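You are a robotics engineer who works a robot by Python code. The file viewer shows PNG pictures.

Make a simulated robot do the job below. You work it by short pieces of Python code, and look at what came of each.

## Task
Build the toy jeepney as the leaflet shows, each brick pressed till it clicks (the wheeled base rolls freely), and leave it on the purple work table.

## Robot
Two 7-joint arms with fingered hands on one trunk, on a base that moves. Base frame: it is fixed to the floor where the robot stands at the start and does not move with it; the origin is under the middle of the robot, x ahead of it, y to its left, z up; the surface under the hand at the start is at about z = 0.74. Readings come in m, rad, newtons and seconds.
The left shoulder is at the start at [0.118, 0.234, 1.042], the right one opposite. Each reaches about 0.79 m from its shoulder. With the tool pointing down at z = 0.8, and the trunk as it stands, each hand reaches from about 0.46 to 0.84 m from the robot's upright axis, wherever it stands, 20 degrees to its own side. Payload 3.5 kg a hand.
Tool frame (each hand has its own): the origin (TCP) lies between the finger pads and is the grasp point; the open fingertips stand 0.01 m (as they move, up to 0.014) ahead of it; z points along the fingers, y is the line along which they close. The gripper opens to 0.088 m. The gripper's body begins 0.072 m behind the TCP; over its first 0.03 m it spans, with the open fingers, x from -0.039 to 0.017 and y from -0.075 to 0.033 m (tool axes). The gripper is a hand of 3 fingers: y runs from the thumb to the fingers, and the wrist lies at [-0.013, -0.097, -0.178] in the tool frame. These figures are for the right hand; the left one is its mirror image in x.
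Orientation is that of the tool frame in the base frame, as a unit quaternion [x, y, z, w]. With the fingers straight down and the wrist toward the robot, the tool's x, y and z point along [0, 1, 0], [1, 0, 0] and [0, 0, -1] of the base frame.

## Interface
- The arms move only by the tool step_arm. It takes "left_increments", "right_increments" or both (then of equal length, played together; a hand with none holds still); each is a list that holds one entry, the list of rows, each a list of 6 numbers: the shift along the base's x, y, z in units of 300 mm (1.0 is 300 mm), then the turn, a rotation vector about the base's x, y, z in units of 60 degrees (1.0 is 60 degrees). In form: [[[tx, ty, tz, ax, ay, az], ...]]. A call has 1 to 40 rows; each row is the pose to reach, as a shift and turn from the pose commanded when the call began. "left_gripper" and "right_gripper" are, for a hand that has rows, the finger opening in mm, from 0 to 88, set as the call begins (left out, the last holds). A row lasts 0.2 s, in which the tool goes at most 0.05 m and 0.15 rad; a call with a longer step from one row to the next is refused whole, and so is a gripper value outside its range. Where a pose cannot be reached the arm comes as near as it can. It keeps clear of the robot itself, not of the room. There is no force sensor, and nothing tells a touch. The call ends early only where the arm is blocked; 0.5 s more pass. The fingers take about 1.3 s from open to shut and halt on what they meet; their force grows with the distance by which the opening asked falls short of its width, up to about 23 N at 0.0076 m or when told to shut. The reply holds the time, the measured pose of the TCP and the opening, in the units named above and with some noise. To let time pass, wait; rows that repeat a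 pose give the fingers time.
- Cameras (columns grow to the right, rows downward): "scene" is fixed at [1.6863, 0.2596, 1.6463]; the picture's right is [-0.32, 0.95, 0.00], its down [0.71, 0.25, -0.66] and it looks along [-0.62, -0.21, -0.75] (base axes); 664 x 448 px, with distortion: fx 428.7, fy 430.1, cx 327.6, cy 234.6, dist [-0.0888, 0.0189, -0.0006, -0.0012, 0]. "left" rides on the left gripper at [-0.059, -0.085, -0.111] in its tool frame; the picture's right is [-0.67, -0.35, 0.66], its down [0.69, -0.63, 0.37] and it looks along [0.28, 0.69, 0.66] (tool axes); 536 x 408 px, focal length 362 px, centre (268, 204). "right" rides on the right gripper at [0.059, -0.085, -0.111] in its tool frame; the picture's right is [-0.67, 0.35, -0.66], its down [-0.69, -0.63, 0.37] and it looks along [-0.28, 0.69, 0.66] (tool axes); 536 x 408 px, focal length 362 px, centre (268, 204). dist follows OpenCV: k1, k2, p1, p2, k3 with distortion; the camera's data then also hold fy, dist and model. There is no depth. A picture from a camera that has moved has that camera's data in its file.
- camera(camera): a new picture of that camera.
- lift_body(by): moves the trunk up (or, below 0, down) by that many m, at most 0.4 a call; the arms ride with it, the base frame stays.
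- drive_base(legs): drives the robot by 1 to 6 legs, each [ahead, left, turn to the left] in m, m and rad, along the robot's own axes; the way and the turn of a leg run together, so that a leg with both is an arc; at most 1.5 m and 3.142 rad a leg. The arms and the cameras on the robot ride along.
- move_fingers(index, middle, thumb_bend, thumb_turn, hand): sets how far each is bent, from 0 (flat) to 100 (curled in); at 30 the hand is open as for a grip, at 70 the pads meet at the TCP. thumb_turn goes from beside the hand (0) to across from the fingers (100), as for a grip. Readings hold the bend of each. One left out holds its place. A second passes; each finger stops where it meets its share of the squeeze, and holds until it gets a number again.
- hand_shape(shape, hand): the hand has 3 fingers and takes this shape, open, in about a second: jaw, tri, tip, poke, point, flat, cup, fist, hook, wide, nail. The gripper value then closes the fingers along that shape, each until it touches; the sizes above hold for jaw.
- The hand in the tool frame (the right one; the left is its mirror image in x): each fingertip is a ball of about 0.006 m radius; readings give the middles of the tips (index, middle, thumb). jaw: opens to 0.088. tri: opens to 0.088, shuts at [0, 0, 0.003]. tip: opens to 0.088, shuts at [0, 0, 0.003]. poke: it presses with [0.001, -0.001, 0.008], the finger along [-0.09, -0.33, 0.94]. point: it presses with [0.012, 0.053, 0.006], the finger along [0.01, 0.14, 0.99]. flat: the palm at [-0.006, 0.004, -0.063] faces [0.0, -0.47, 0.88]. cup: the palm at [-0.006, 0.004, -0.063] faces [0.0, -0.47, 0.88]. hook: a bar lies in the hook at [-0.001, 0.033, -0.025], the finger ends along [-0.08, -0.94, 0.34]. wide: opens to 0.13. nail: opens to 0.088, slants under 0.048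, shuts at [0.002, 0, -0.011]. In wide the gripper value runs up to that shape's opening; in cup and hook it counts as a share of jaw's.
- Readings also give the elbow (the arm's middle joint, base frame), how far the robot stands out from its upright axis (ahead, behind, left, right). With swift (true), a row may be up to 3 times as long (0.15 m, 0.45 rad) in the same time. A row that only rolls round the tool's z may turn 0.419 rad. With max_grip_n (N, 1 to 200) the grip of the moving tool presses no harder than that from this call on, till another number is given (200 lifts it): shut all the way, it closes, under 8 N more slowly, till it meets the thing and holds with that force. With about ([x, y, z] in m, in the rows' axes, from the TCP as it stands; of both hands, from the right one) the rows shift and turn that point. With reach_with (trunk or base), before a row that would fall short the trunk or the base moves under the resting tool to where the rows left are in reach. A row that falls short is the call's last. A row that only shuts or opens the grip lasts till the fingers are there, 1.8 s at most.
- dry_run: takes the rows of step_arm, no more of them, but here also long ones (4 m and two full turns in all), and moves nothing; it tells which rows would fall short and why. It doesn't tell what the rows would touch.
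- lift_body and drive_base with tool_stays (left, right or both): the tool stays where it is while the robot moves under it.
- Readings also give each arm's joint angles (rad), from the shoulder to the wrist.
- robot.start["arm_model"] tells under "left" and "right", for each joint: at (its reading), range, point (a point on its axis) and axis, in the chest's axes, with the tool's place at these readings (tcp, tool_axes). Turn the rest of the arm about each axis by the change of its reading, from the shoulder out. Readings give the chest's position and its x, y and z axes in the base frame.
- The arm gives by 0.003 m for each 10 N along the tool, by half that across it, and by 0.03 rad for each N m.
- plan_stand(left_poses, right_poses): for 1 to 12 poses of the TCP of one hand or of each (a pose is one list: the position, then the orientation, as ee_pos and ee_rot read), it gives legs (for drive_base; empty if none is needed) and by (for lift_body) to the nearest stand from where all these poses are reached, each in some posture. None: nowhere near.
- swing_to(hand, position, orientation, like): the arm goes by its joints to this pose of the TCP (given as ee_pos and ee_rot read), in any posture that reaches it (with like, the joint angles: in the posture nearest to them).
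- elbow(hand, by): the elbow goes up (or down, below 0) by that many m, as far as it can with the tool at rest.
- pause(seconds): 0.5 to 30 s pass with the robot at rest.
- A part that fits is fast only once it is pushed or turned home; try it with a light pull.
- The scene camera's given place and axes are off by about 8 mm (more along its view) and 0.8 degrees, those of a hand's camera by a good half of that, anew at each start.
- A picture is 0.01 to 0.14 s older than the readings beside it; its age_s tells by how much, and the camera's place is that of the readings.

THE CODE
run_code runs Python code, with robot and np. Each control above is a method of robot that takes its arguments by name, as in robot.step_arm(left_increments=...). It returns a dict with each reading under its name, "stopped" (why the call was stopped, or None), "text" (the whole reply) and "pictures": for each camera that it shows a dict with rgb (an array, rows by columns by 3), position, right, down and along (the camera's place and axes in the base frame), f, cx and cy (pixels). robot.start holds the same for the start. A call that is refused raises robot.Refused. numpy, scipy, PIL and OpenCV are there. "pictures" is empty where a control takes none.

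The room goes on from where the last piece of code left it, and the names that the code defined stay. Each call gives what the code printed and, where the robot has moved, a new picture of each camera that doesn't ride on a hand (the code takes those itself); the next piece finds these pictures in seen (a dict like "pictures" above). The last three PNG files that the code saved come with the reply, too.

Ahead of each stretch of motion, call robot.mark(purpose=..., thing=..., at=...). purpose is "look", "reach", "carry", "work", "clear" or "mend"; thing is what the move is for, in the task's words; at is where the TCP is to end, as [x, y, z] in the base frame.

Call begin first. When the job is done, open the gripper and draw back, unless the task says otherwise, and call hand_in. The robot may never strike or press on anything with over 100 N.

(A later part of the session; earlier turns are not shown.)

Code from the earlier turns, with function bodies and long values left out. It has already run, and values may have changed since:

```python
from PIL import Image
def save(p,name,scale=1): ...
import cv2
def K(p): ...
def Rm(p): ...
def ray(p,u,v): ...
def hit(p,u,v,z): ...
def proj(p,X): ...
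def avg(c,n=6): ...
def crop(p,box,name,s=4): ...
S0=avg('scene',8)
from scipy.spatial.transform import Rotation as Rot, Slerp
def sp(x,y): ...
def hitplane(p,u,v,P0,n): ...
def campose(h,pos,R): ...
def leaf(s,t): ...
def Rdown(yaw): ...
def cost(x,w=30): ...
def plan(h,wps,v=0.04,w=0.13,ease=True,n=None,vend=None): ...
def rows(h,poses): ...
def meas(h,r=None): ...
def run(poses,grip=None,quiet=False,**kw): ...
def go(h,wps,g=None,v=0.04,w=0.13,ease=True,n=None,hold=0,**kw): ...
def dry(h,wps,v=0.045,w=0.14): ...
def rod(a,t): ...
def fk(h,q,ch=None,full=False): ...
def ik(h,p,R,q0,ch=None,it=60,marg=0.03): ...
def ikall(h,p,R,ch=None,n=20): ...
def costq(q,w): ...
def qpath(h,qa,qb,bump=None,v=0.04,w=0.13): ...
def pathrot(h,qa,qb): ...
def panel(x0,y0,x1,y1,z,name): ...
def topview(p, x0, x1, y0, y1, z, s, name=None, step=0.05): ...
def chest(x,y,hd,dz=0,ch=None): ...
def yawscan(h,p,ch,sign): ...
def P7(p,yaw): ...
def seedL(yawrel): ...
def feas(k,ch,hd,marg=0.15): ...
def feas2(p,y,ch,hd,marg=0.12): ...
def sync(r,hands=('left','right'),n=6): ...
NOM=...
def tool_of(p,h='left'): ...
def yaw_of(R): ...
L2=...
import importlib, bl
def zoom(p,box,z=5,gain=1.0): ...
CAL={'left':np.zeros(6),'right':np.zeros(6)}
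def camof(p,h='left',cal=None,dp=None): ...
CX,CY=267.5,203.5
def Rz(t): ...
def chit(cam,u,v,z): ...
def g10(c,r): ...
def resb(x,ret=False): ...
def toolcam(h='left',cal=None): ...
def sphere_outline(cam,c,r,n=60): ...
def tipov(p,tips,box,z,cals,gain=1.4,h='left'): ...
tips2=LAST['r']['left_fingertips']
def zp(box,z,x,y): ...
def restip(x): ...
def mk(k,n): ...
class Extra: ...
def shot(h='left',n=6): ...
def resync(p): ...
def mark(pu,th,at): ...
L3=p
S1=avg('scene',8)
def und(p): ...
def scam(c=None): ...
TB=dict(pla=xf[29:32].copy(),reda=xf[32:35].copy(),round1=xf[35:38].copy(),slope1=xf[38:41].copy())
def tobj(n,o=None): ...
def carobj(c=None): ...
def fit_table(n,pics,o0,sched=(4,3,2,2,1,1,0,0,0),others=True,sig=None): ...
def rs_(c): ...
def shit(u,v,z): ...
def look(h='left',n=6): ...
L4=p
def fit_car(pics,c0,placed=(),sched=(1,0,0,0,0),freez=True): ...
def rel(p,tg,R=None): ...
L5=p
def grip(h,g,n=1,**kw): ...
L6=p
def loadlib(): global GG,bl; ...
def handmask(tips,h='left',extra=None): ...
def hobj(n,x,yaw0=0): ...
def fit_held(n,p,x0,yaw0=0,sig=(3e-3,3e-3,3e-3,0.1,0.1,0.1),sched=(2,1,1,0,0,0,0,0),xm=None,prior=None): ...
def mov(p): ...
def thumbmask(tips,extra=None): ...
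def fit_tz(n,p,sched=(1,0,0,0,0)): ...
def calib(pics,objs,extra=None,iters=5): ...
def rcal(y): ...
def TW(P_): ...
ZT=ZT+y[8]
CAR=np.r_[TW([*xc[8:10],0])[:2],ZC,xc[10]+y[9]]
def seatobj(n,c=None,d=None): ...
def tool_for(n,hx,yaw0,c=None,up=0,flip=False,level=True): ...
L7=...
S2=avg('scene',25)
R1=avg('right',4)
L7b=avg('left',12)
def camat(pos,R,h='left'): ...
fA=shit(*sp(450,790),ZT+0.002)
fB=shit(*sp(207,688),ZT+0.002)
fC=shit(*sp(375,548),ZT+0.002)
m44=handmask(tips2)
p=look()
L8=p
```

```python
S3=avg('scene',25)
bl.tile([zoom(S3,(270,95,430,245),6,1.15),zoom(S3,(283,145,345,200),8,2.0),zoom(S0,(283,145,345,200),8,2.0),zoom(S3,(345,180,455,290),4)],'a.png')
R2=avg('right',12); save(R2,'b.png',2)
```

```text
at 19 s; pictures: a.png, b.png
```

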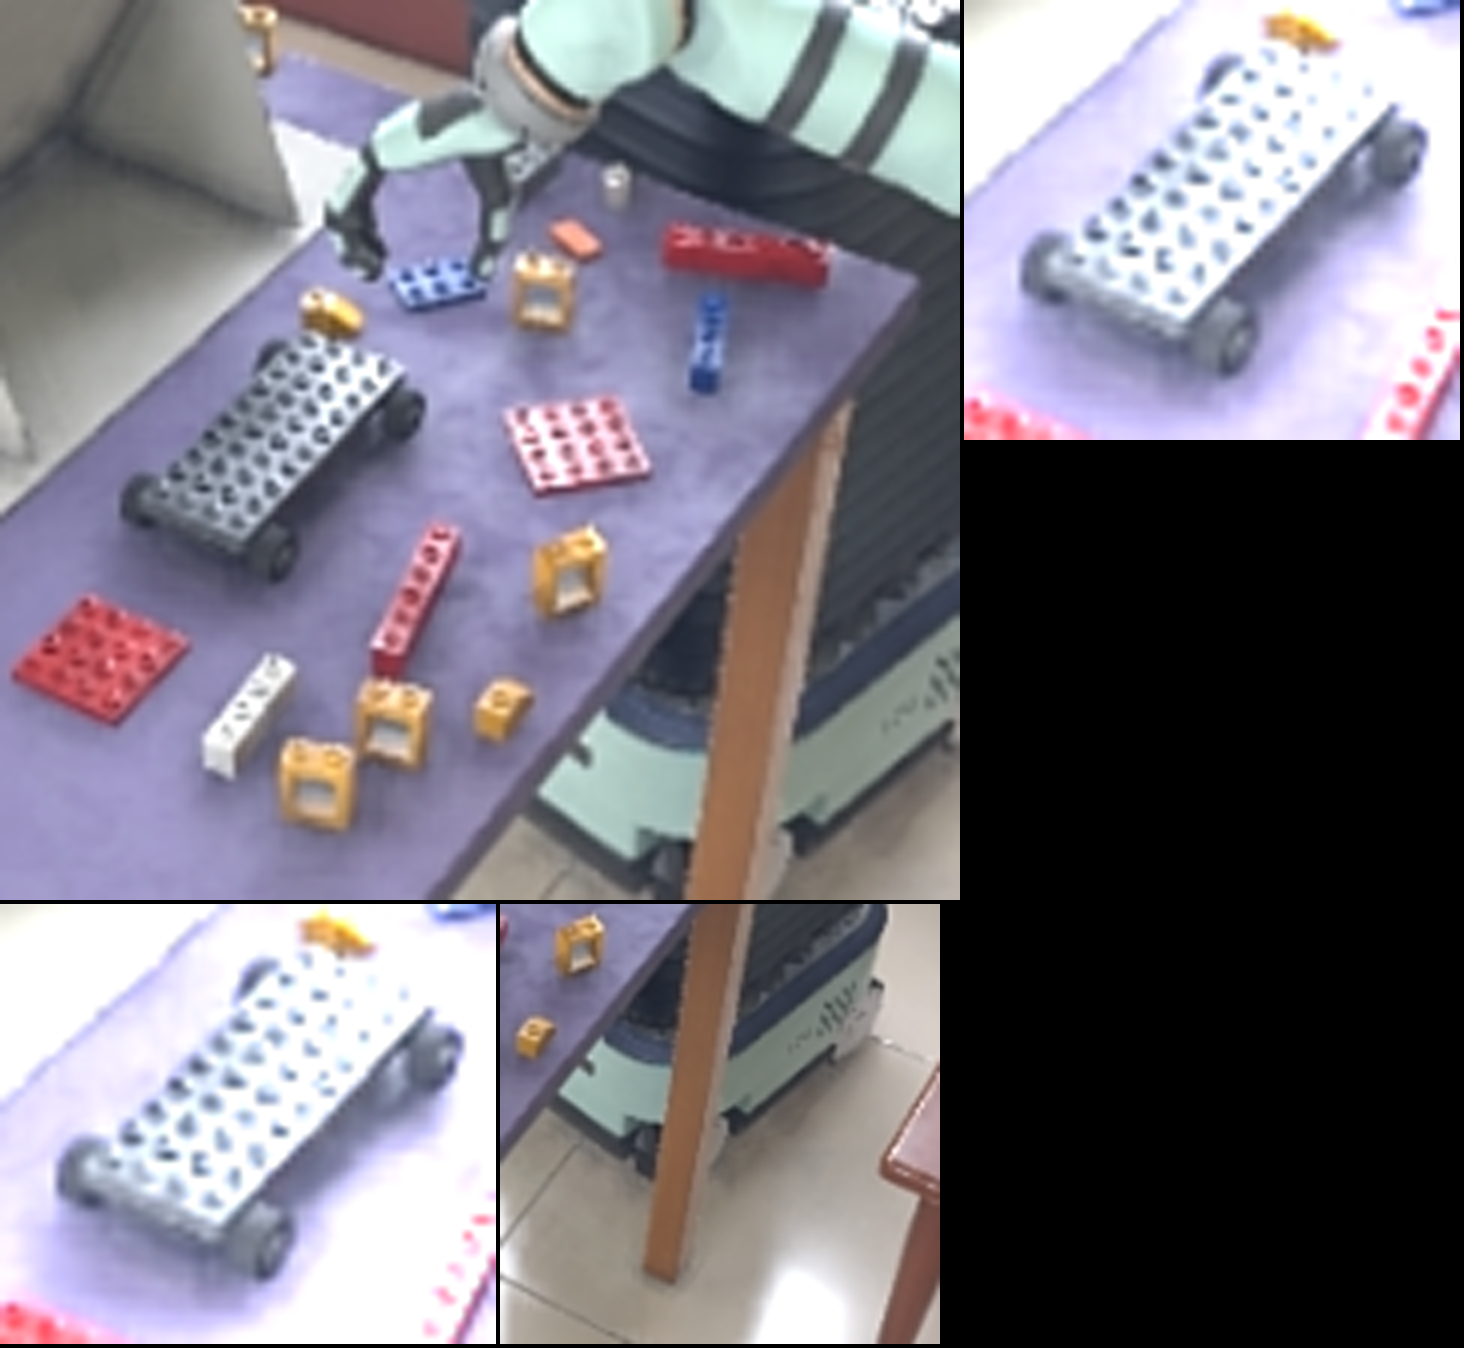

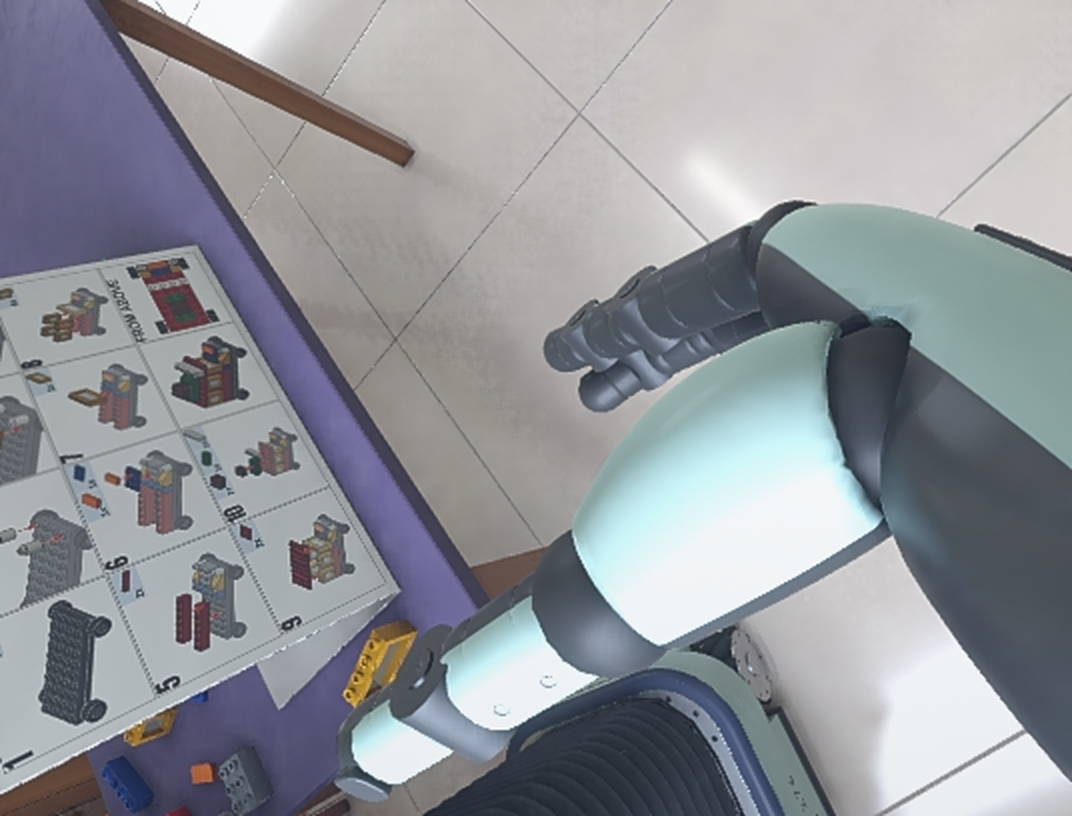

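```python
for nm,p_ in (('L2',L2),('L3',L3),('L4',L4),('L5',L5),('L6',L6),('L7',L7),('L8',L8)):
    o2,_,_=fit_car([p_],CAR,freez=False); s1='' 
    if nm not in('L5','L6'): o,_,_=fit_table('slope1',[p_],TB['slope1'],(1,0,0,0)); s1=(o*1e3).round(1), ((o2[:2]-o[:2])*1e3).round(1)
    print(nm,(o2*1e3).round(1),s1)
U3=und(S3)
for n in TB:
    if n in('round1',): continue
    a0=fit_table(n,[S0],TB[n],(1,0,0,0))[0]; a1=fit_table(n,[S3],TB[n],(1,0,0,0))[0]; print(n,((a1-a0)*1e3).round(1),end='; ')
dd=(S3['rgb'].astype(np.float32)-S1['rgb'].astype(np.float32)); hp=np.abs(cv2.GaussianBlur(dd,(0,0),1.0)-cv2.GaussianBlur(dd,(0,0),4)).max(2)
Image.fromarray(cv2.resize(np.clip(hp*40,0,255).astype(np.uint8),None,fx=2,fy=2,interpolation=cv2.INTER_CUBIC)).save('a.png')
```

```text
L2 [ 705.6 -114.6  771.5 2926.5] (array([ 576.8, -128.4, 1769.7]), array([128.8,  13.8]))
L3 [ 706.7 -115.4  771.5 2928.2] (array([ 577.4, -129.9, 1762.3]), array([129.2,  14.5]))
L4 [ 706.  -114.5  771.5 2912.2] (array([ 577.9, -126.9, 1752.6]), array([128.1,  12.3]))
L5 [ 706.2 -114.9  771.5 2922.4] 
L6 [ 706.2 -114.8  771.5 2923.7] 
L7 [ 705.1 -115.5  771.5 2927. ] (array([ 576.3, -128.9, 1768.4]), array([128.9,  13.5]))
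L8 [ 706.1 -114.3  771.5 2926.7] (array([ 577.8, -127.8, 1754.7]), array([128.3,  13.5]))
pla [ 0.4 -0.3 -0.7]; reda [-0.2 -0.2  3.3]; slope1 [  0.    0.3 -57.5]; slope2 [ -0.   -0.1 -12.6]; w2 [-0.1 -0.1 19.2]; w3 [0.2 0.  2.3]; w4 [ -0.2   0.  -13.8]; plb [-0.5 -0.  -2.9]; white [ 0.2  0.1 -0.2]; brown [ 0.   0.1 -2.2]; green [-0.  -0.  -7.4]; round2 [ 0.7 -0.2  0. ]; grey [  0.4   0.9 -60.6]; blue [ 0.2 -0.1  3.2]; redb [ 0.4  0.1 14. ]; bplate [-0.2 -0.1 34. ]; tile [0.3 0.1 1.3]; w1 [ 0.2  0.2 14.8];
at 19 s; pictures: a.png
```

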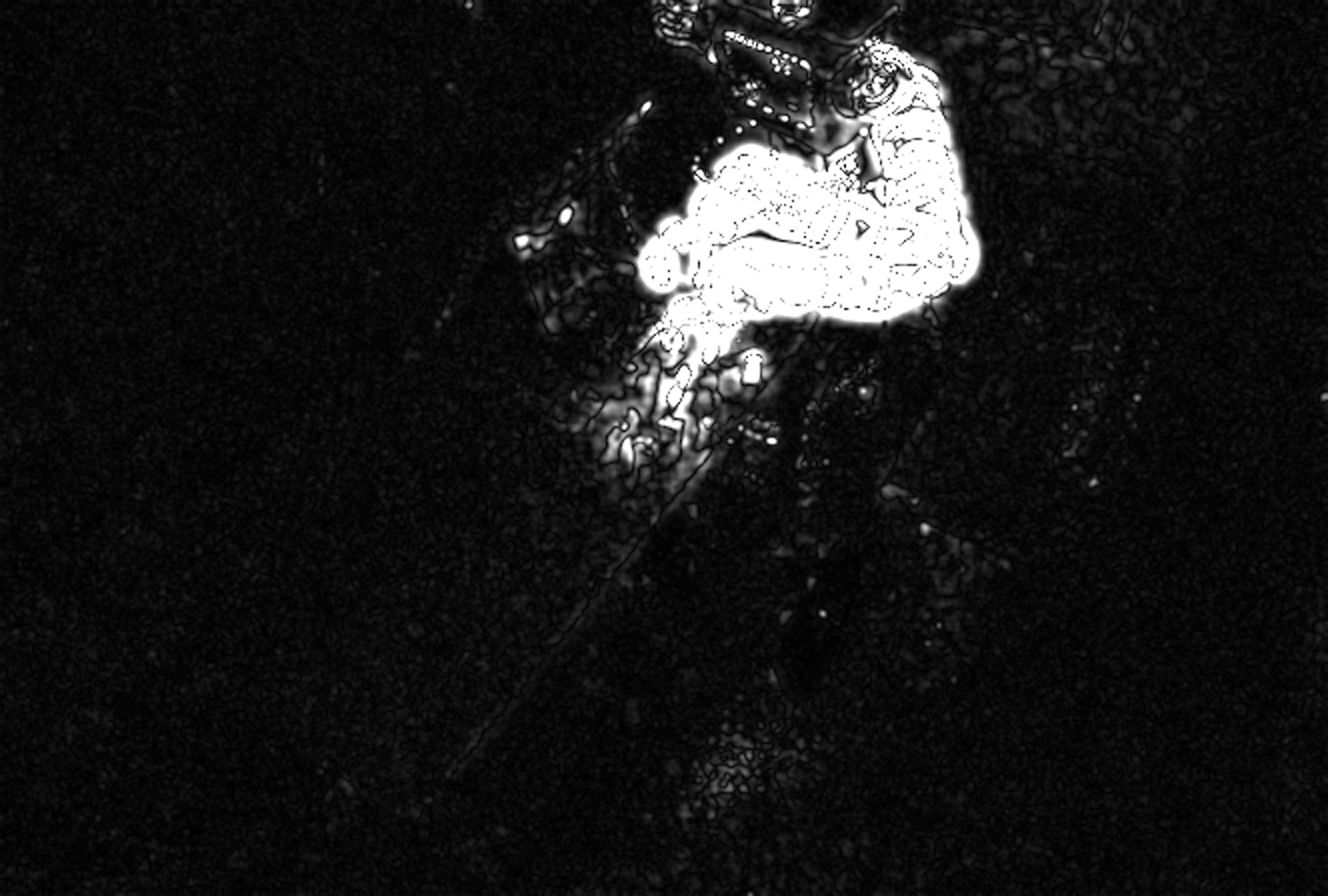

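```python
for z in (0.01,0.1,0.15,0.2,0.3):
    for R_ in (Rdown(0),Rot.from_euler('y',25,degrees=True)*Rdown(0)):
        r_=robot.plan_stand(left_poses=[[0.3,0.45,z,*map(float,R_.as_quat())]]); print(z,r_['text'].replace('\n',' '))
topview(S3,-0.6,1.8,-1.2,1.2,0.0,450,'a.png',0.2)
topview(R2,-0.6,1.8,-1.2,1.2,0.0,300,'b.png',0.2);
```

```text
0.01 legs: None by: None
0.01 legs: None by: None
0.1 legs: None by: None
0.1 legs: None by: None
0.15 legs: None by: None
0.15 legs: [[-0.075, 0.15, 0.0], [0.0, 0.0, 0.262]] by: -0.1
0.2 legs: [[-0.15, 0.15, 0.0], [0.0, 0.0, 0.262]] by: -0.1
0.2 legs: [[-0.075, 0.15, 0.0], [0.0, 0.0, 0.262]] by: -0.1
0.3 legs: [[-0.075, 0.075, 0.0]] by: -0.1
0.3 legs: [[-0.075, 0.0, 0.0]] by: -0.1
at 19 s; pictures: scene, a.png, b.png
```

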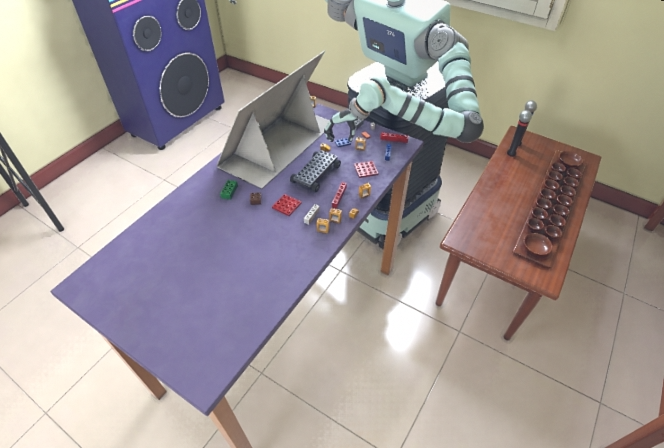

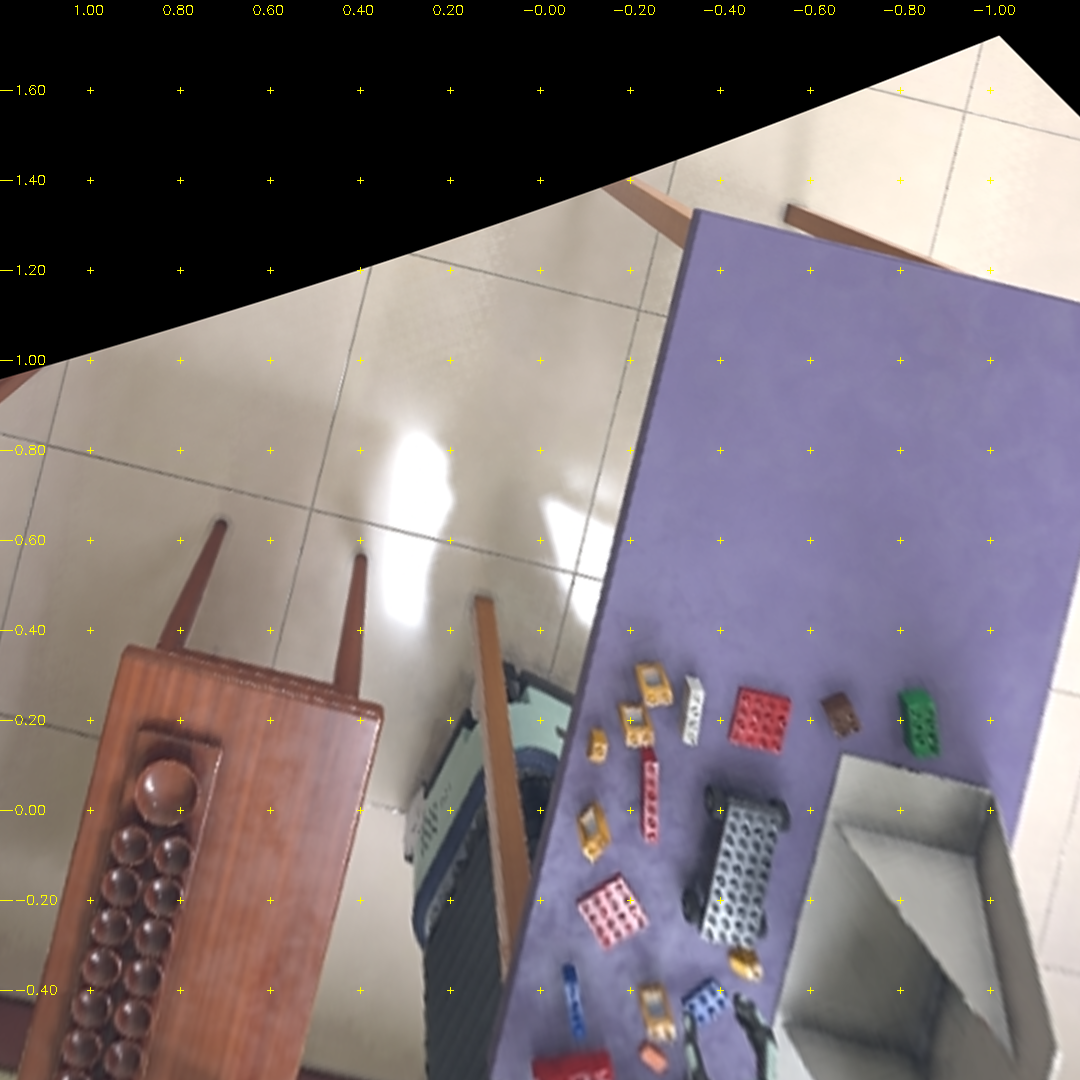

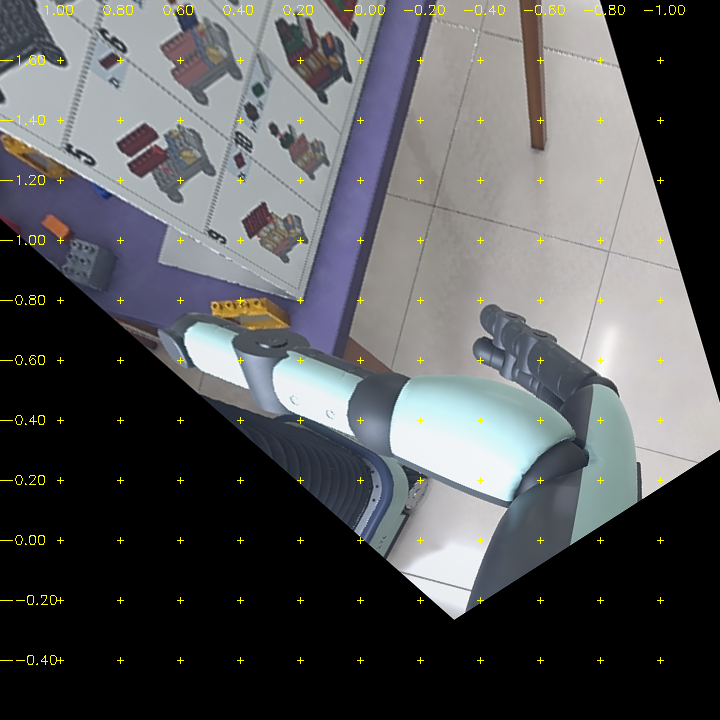

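```python
bl.tile([zoom(S_,(335,165,390,215),8) for S_ in (S0,S2,S3)]+[zoom(S_,(300,195,355,240),8) for S_ in (S0,S2,S3)]+[zoom(S_,(345,55,455,110),4,0.8) for S_ in (S1,S2,S3)],'a.png')
```

```text
at 19 s; pictures: a.png
```

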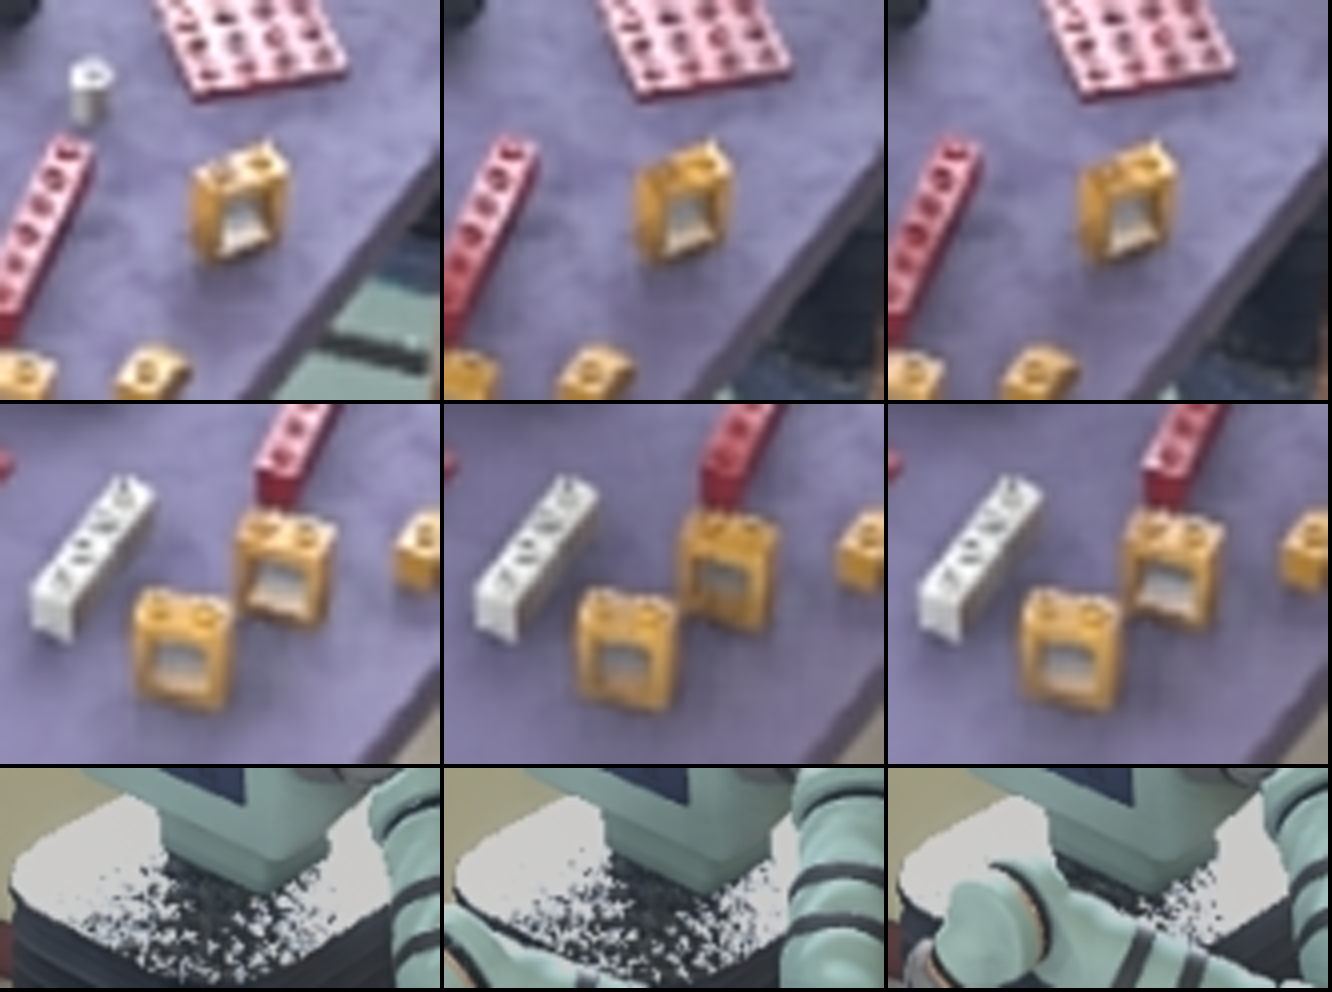

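```python
def Rtilt(yaw,pitch=0,roll=0): return Rdown(yaw)*Rot.from_euler('x',-pitch,degrees=True)*Rot.from_euler('y',roll,degrees=True)
cc=np.array([[sx*0.08,sy*0.032,-0.028] for sx in (-1,1) for sy in (-1,1)])@Rz(CAR[3]).T+CAR[:3]
for pos,yw,pi_ in (([0.68,0.09,0.785],-70,30),([0.68,0.09,0.785],-60,30),([0.68,0.09,0.785],-60,20),([0.69,0.07,0.785],-65,30)):
    R_=Rtilt(yw,pi_); cam=camat(pos,R_); uv=bl.proj3(cam,cc); print(pos,yw,pi_,R_.apply([0,0,1]).round(2),cam[0].round(3),uv.round(0).tolist(),[bool(m44[int(np.clip(v,0,407)),int(np.clip(u,0,535))]) for u,v in uv])
_=dry('left',[([0.66,0.04,0.825],Rtilt(-70,18)),([0.68,0.09,0.785],Rtilt(-62,30))])
```

```text
[0.68, 0.09, 0.785] -70 30 [ 0.17 -0.47 -0.87] [0.582 0.188 0.844] [[284.0, 211.0], [304.0, 173.0], [420.0, 127.0], [429.0, 85.0]] [True, True, True, True]
[0.68, 0.09, 0.785] -60 30 [ 0.25 -0.43 -0.87] [0.567 0.169 0.844] [[311.0, 184.0], [335.0, 143.0], [458.0, 107.0], [477.0, 55.0]] [True, True, True, True]
[0.68, 0.09, 0.785] -60 20 [ 0.17 -0.3  -0.94] [0.573 0.159 0.865] [[282.0, 157.0], [304.0, 113.0], [434.0, 83.0], [449.0, 26.0]] [True, True, True, True]
[0.69, 0.07, 0.785] -65 30 [ 0.21 -0.45 -0.87] [0.584 0.159 0.844] [[299.0, 205.0], [322.0, 163.0], [454.0, 121.0], [467.0, 70.0]] [True, True, True, True]
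5 every row is in reach
left fingertips at the last pose, as now bent (base frame): [[0.684, 0.066, 0.798], [0.698, 0.074, 0.798], [0.667, 0.112, 0.77]]
at 19 s; pictures: scene
```

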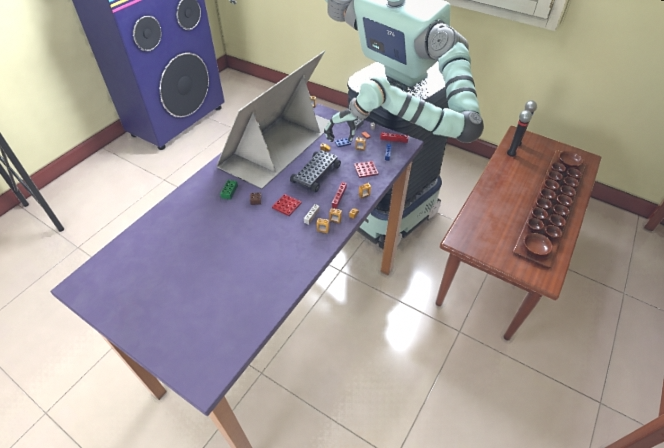

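```python
mark('mend','white round brick',[0.675,0.09,0.782])
r=go('left',[([0.655,0.04,0.825],Rtilt(-73,18)),([0.675,0.09,0.782],Rtilt(-68,32))],quiet=True); p=look(n=12); L9=p; save(p,'a.png',2)
bl.tile([zoom(p,(250,40,480,240),5,1.8)],'b.png')
```

```text
true [0.6749 0.0908 0.7838] yaw -67.90 off mm [-0.12  0.77  1.81] deg [0.08 0.14 0.04]
at 21 s; pictures: scene, a.png, b.png
```

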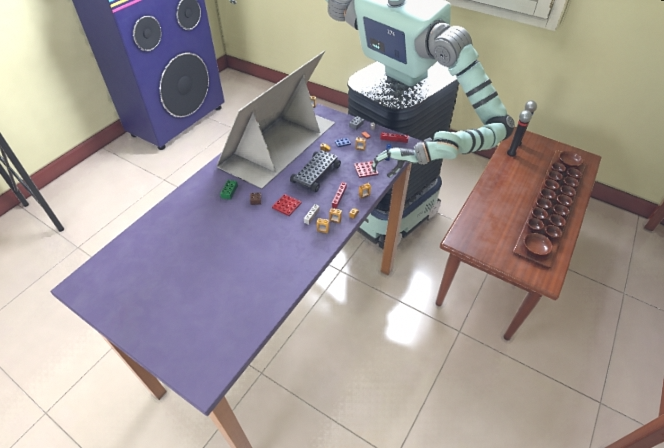

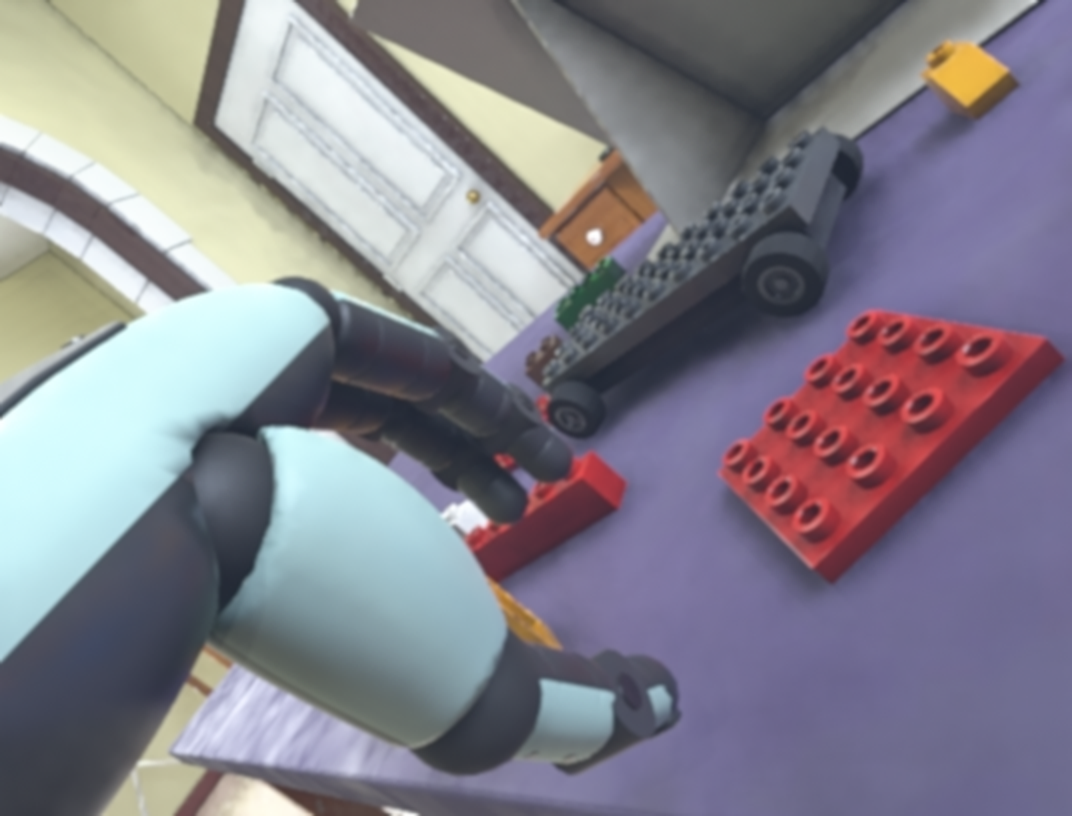

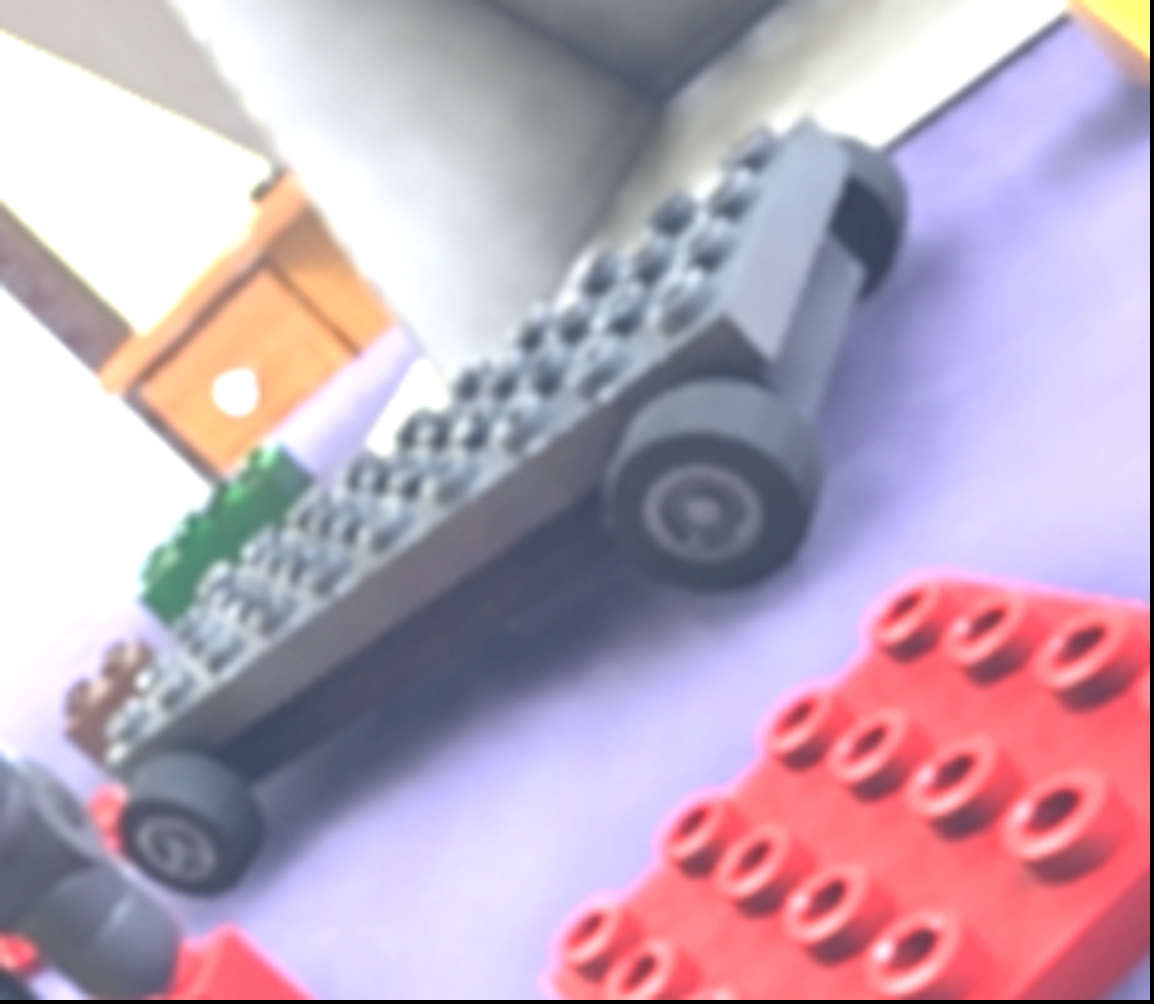

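```python
S4=avg('scene',25)
def hpd(a,b):
    dd=(a['rgb'].astype(np.float32)-b['rgb'].astype(np.float32)); return np.abs(cv2.GaussianBlur(dd,(0,0),1.0)-cv2.GaussianBlur(dd,(0,0),4)).max(2)
m_=np.minimum(hpd(S4,S0),hpd(S4,S1))
Image.fromarray(cv2.resize(np.clip(m_*25,0,255).astype(np.uint8),None,fx=2,fy=2,interpolation=cv2.INTER_CUBIC)).save('a.png')
bl.tile([zoom(S4,(330,50,620,290),4.5)],'b.png')
```

```text
at 21 s; pictures: a.png, b.png
```

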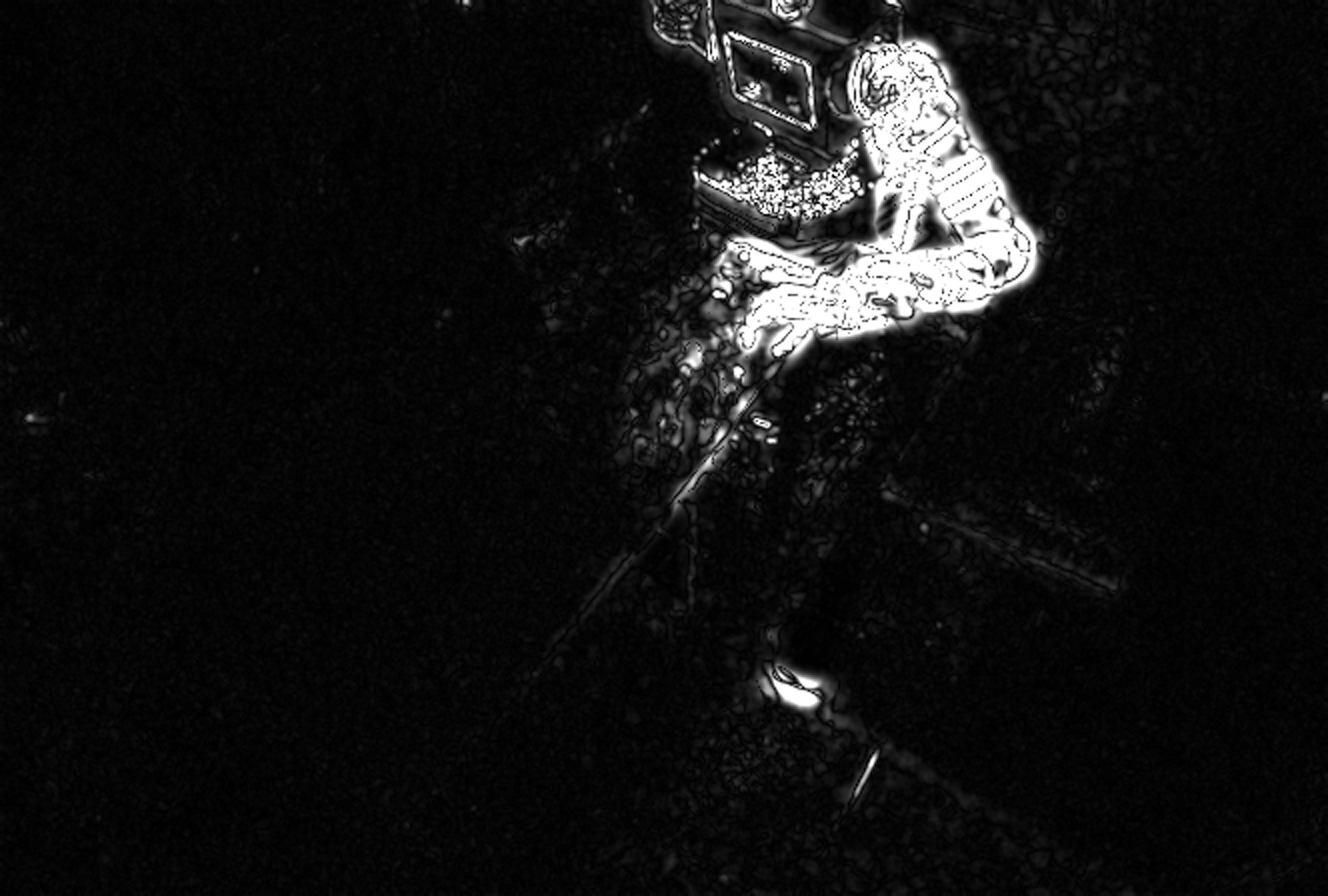

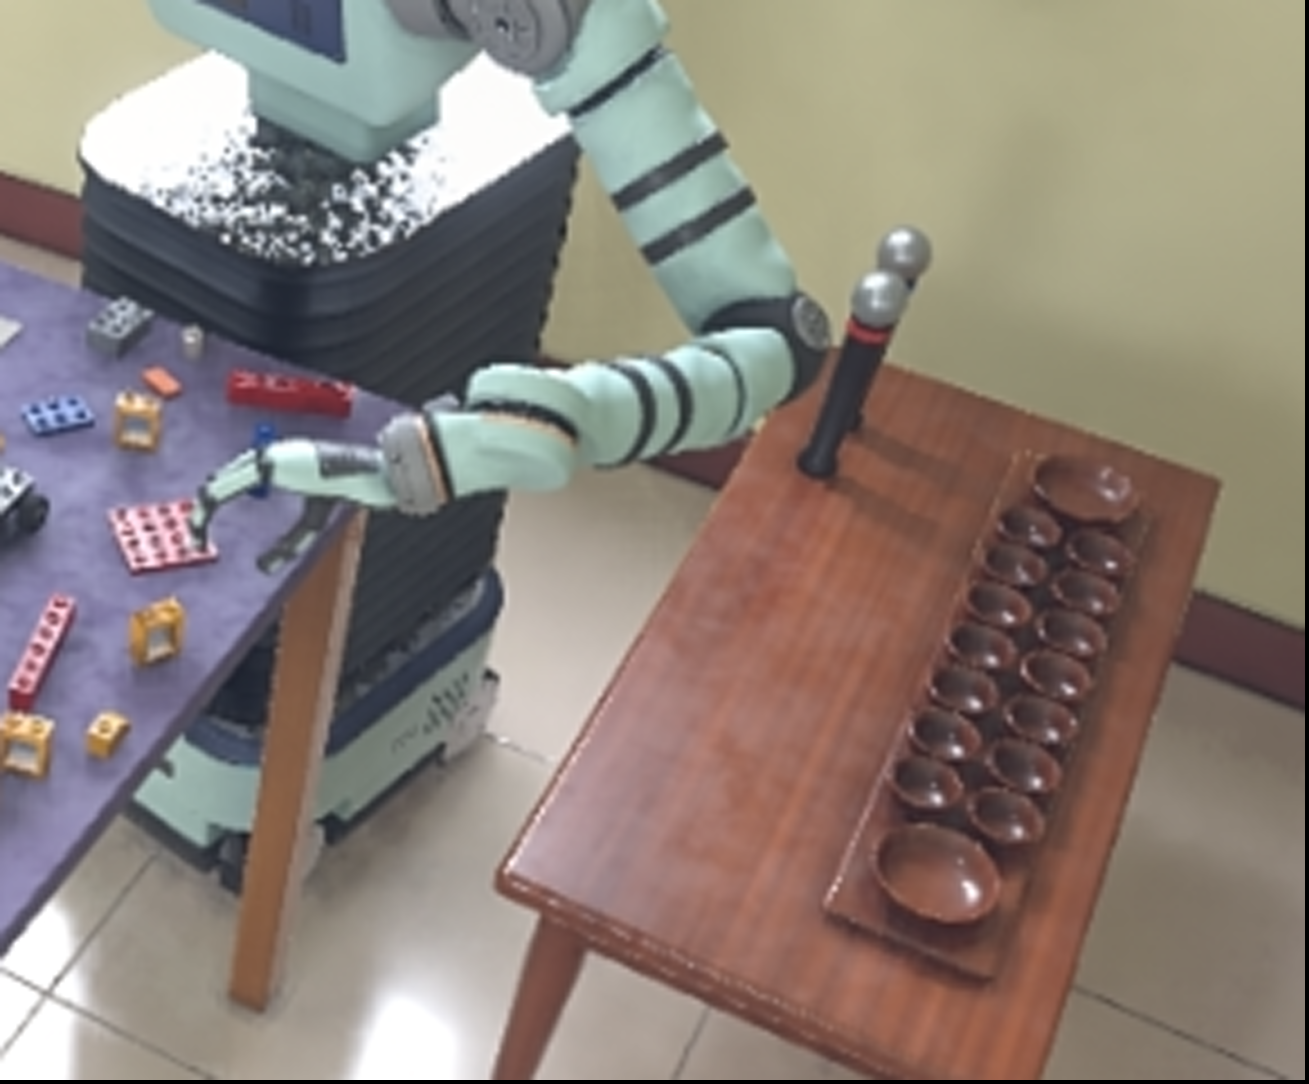

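```python
print(TB['round2'],TB['grey'],TB['tile'])
c2=np.r_[TB['round2'][:2],ZT+0.0156]
for yw in (-104,-120,-135,-150):
    print(yw); _=dry('left',[([0.62,0.07,0.83],Rtilt(-85,15)),([0.48,0.02,0.84],Rdown(yw+8)),(c2+[0,0,0.06],Rdown(yw)),(c2,Rdown(yw))])
```

```text
[ 0.4065 -0.0091  0.006 ] [ 0.4039 -0.0696 -0.2839] [ 0.457  -0.0189  0.9338]
-104
10 left hand would fall short: row 7, 8, 9, 10 (row 7: joint 4 at its end (1 is at the shoulder); short by 0.043 m and 0.07 rad; another posture of the arm reaches the last pose; with reach_with the robot looks for a place from which the rows are in reach)
left fingertips at the last pose, as now bent (base frame): [[0.391, -0.033, 0.754], [0.407, -0.037, 0.754], [0.411, 0.02, 0.754]]
-120
11 left hand would fall short: row 8, 9, 10, 11 (row 8: joint 4 at its end (1 is at the shoulder); short by 0.008 m and 0.017 rad; another posture of the arm reaches the last pose; with reach_with the robot looks for a place from which the rows are in reach)
left fingertips at the last pose, as now bent (base frame): [[0.385, -0.029, 0.754], [0.399, -0.037, 0.754], [0.418, 0.017, 0.754]]
-135
12 every row is in reach
left fingertips at the last pose, as now bent (base frame): [[0.38, -0.023, 0.754], [0.391, -0.034, 0.754], [0.424, 0.012, 0.754]]
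-150
14 every row is in reach
left fingertips at the last pose, as now bent (base frame): [[0.377, -0.016, 0.754], [0.385, -0.03, 0.754], [0.428, 0.006, 0.754]]
at 21 s; pictures: scene
```

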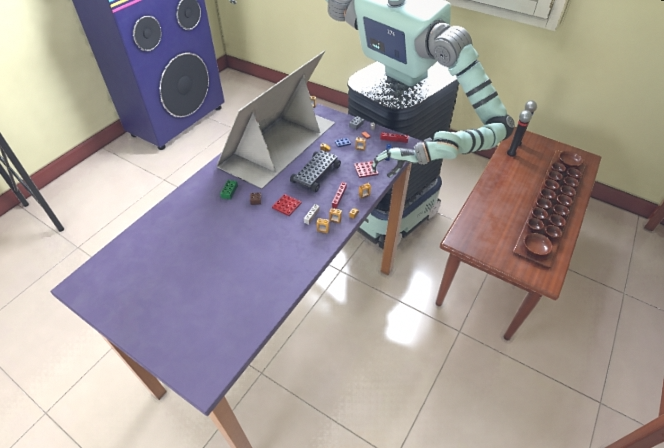

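```python
mark('reach','white round brick',c2)
r=go('left',[([0.62,0.07,0.83],Rtilt(-83,17)),([0.50,0.025,0.84],Rdown(-112))],quiet=True); p=look(n=10); L10=p; save(p,'a.png',2)
```

```text
true [0.4984 0.0258 0.8407] yaw -111.85 off mm [-1.6   0.76  0.74] deg [ 0.11 -0.08  0.15]
at 23 s; pictures: scene, a.png
```

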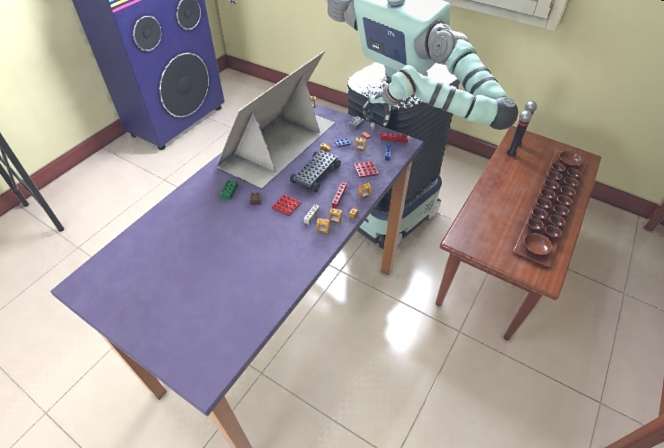

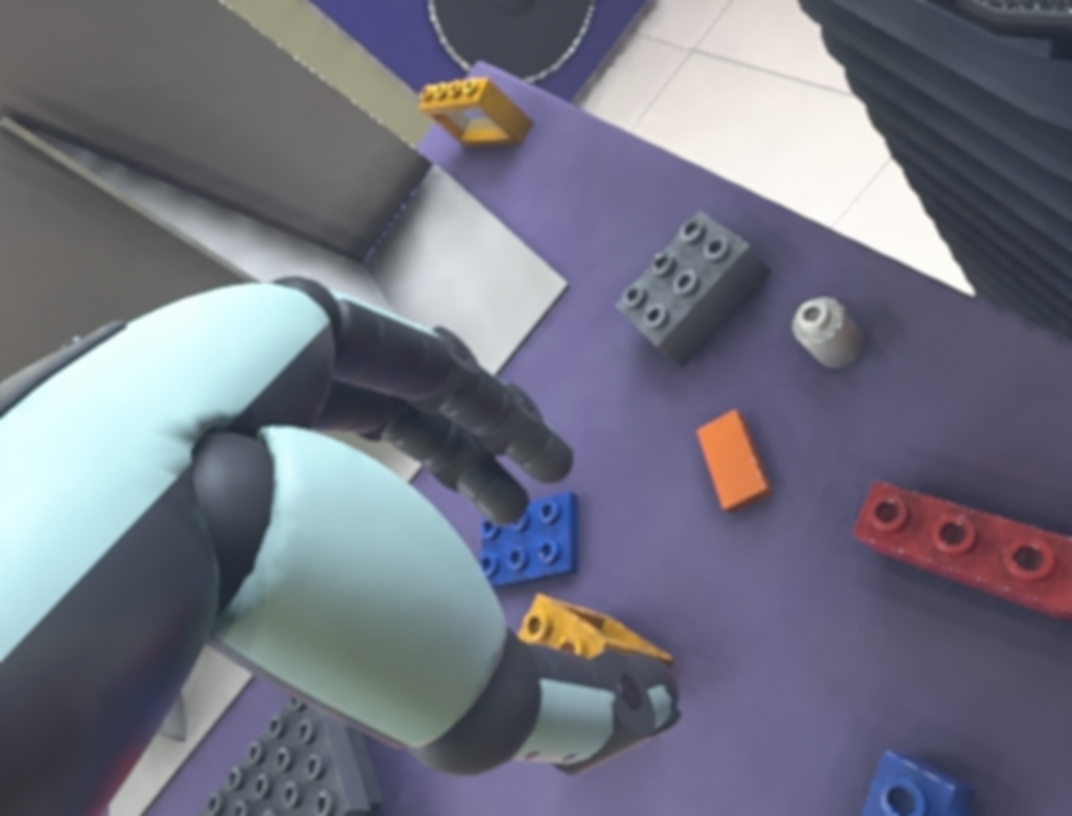

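```python
ua=np.array([0.970,-0.244,0]); va=np.array([0.244,0.970,0])
xs,ys=np.meshgrid(np.arange(-0.5,3.0,0.05),np.arange(-1.6,2.0,0.05),indexing='ij'); FG=np.c_[xs.ravel(),ys.ravel(),np.zeros(xs.size)]
def occl(cp):
    o=np.zeros(len(FG),bool)
    for z,u0,u1,v0,v1 in ((0.74,0.37,1.46,-0.27,0.28),(0.45,-0.25,0.52,0.47,0.88)):
        X=cp+(FG-cp)*((cp[2]-z)/cp[2]); u=X@ua; v=X@va; o|=(u>u0)&(u<u1)&(v>v0)&(v<v1)
    for z in (0.05,0.25,0.5,0.75):
        X=cp+(FG-cp)*((cp[2]-z)/cp[2]); o|=np.hypot(X[:,0]-0.096,X[:,1]-0.038)<0.22
    return o
def vis(cam,mask):
    c=(FG-cam[0])@cam[1].T; uv=bl.proj3(cam,FG).round().astype(int); Hh,Ww=mask.shape
    ok=(c[:,2]>0.1)&(uv[:,0]>=0)&(uv[:,0]<Ww)&(uv[:,1]>=0)&(uv[:,1]<Hh); ok[ok]&=mask[uv[ok,1],uv[ok,0]]
    return ok&~occl(cam[0])&(np.linalg.norm(c,axis=1)<3.2)
seen_=vis(scam(),np.ones((448,664),bool))
dist=np.hypot(FG[:,0]-0.69,FG[:,1]-0.08); wgt=np.exp(-dist/1.0)/(dist+0.3)*(~seen_)*(1+2*(FG[:,0]>1.0)*(FG[:,1]>-0.3))
best=[]
for yw in (-30,-10,10,30,50):
  for pi_ in (-20,0,15,30):
    for ro in (-30,-15,0,15):
      for pos in ([0.62,0.25,1.0],[0.7,0.35,1.1]):
        best.append(((wgt*vis(camat(pos,Rtilt(yw,pi_,ro)),m44)).sum()/wgt.sum(),yw,pi_,ro,pos))
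best.sort(key=lambda t:-t[0]); print(best[:8])
for b_ in best[:4]: _=dry('left',[([0.56,0.15,0.93],Rdown(-55)),(b_[4],Rtilt(*b_[1:4]))])
```

```text
[(np.float64(0.46577729973107707), -10, 0, 15, [0.7, 0.35, 1.1]), (np.float64(0.4366938308685596), 50, -20, -30, [0.7, 0.35, 1.1]), (np.float64(0.43120684854448604), -10, 15, 15, [0.62, 0.25, 1.0]), (np.float64(0.4282655969205681), 50, -20, -30, [0.62, 0.25, 1.0]), (np.float64(0.42766648816830644), 10, 0, 0, [0.7, 0.35, 1.1]), (np.float64(0.4268209924442752), 10, 15, 0, [0.62, 0.25, 1.0]), (np.float64(0.42323221830071134), 30, 0, -15, [0.62, 0.25, 1.0]), (np.float64(0.4214374839283415), 30, 0, -15, [0.7, 0.35, 1.1])]
14 every row is in reach
left fingertips at the last pose, as now bent (base frame): [[0.724, 0.342, 1.097], [0.727, 0.357, 1.101], [0.67, 0.357, 1.099]]
22 every row is in reach
left fingertips at the last pose, as now bent (base frame): [[0.72, 0.368, 1.092], [0.707, 0.374, 1.085], [0.681, 0.33, 1.109]]
14 left hand would fall short: row 9, 10, 11, 12, 13, 14 (row 9: joint 4 at its end (1 is at the shoulder); short by 0.004 m and 0.035 rad; the last pose is in reach with the trunk moved by -0.05 m; with reach_with the robot looks for a place from which the rows are in reach)
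left fingertips at the last pose, as now bent (base frame): [[0.644, 0.242, 1.005], [0.646, 0.257, 1.009], [0.592, 0.257, 0.991]]
22 every row is in reach
left fingertips at the last pose, as now bent (base frame): [[0.64, 0.268, 0.992], [0.627, 0.274, 0.985], [0.601, 0.23, 1.009]]
at 23 s; pictures: scene
```

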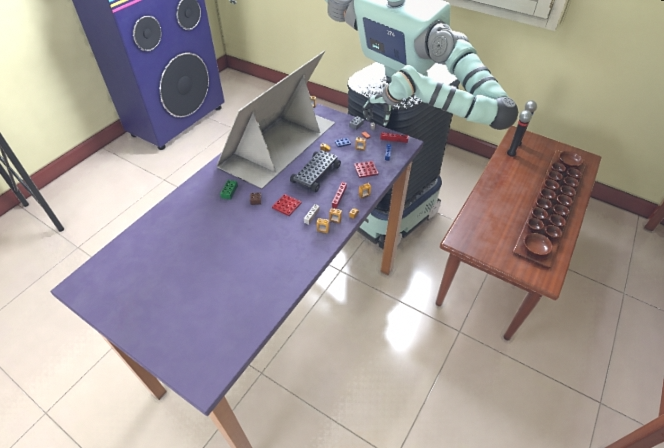

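```python
mark('mend','white round brick',[0.72,0.33,1.03])
wps=[([0.58,0.15,0.93],Rtilt(-60,0,5)),([0.72,0.33,1.03],Rtilt(-8,3,15))]
d=dry('left',wps)
if 'every row' in d['text']:
    r=go('left',wps,quiet=True); p=look(n=25); L11=p; save(p,'a.png',2.6)
```

```text
14 every row is in reach
left fingertips at the last pose, as now bent (base frame): [[0.745, 0.323, 1.029], [0.747, 0.338, 1.033], [0.69, 0.336, 1.027]]
true [0.7193 0.3315 1.0297] yaw -7.94 off mm [-0.7   1.53 -0.34] deg [-0.23 -0.07  0.04]
at 27 s; pictures: scene, a.png
```

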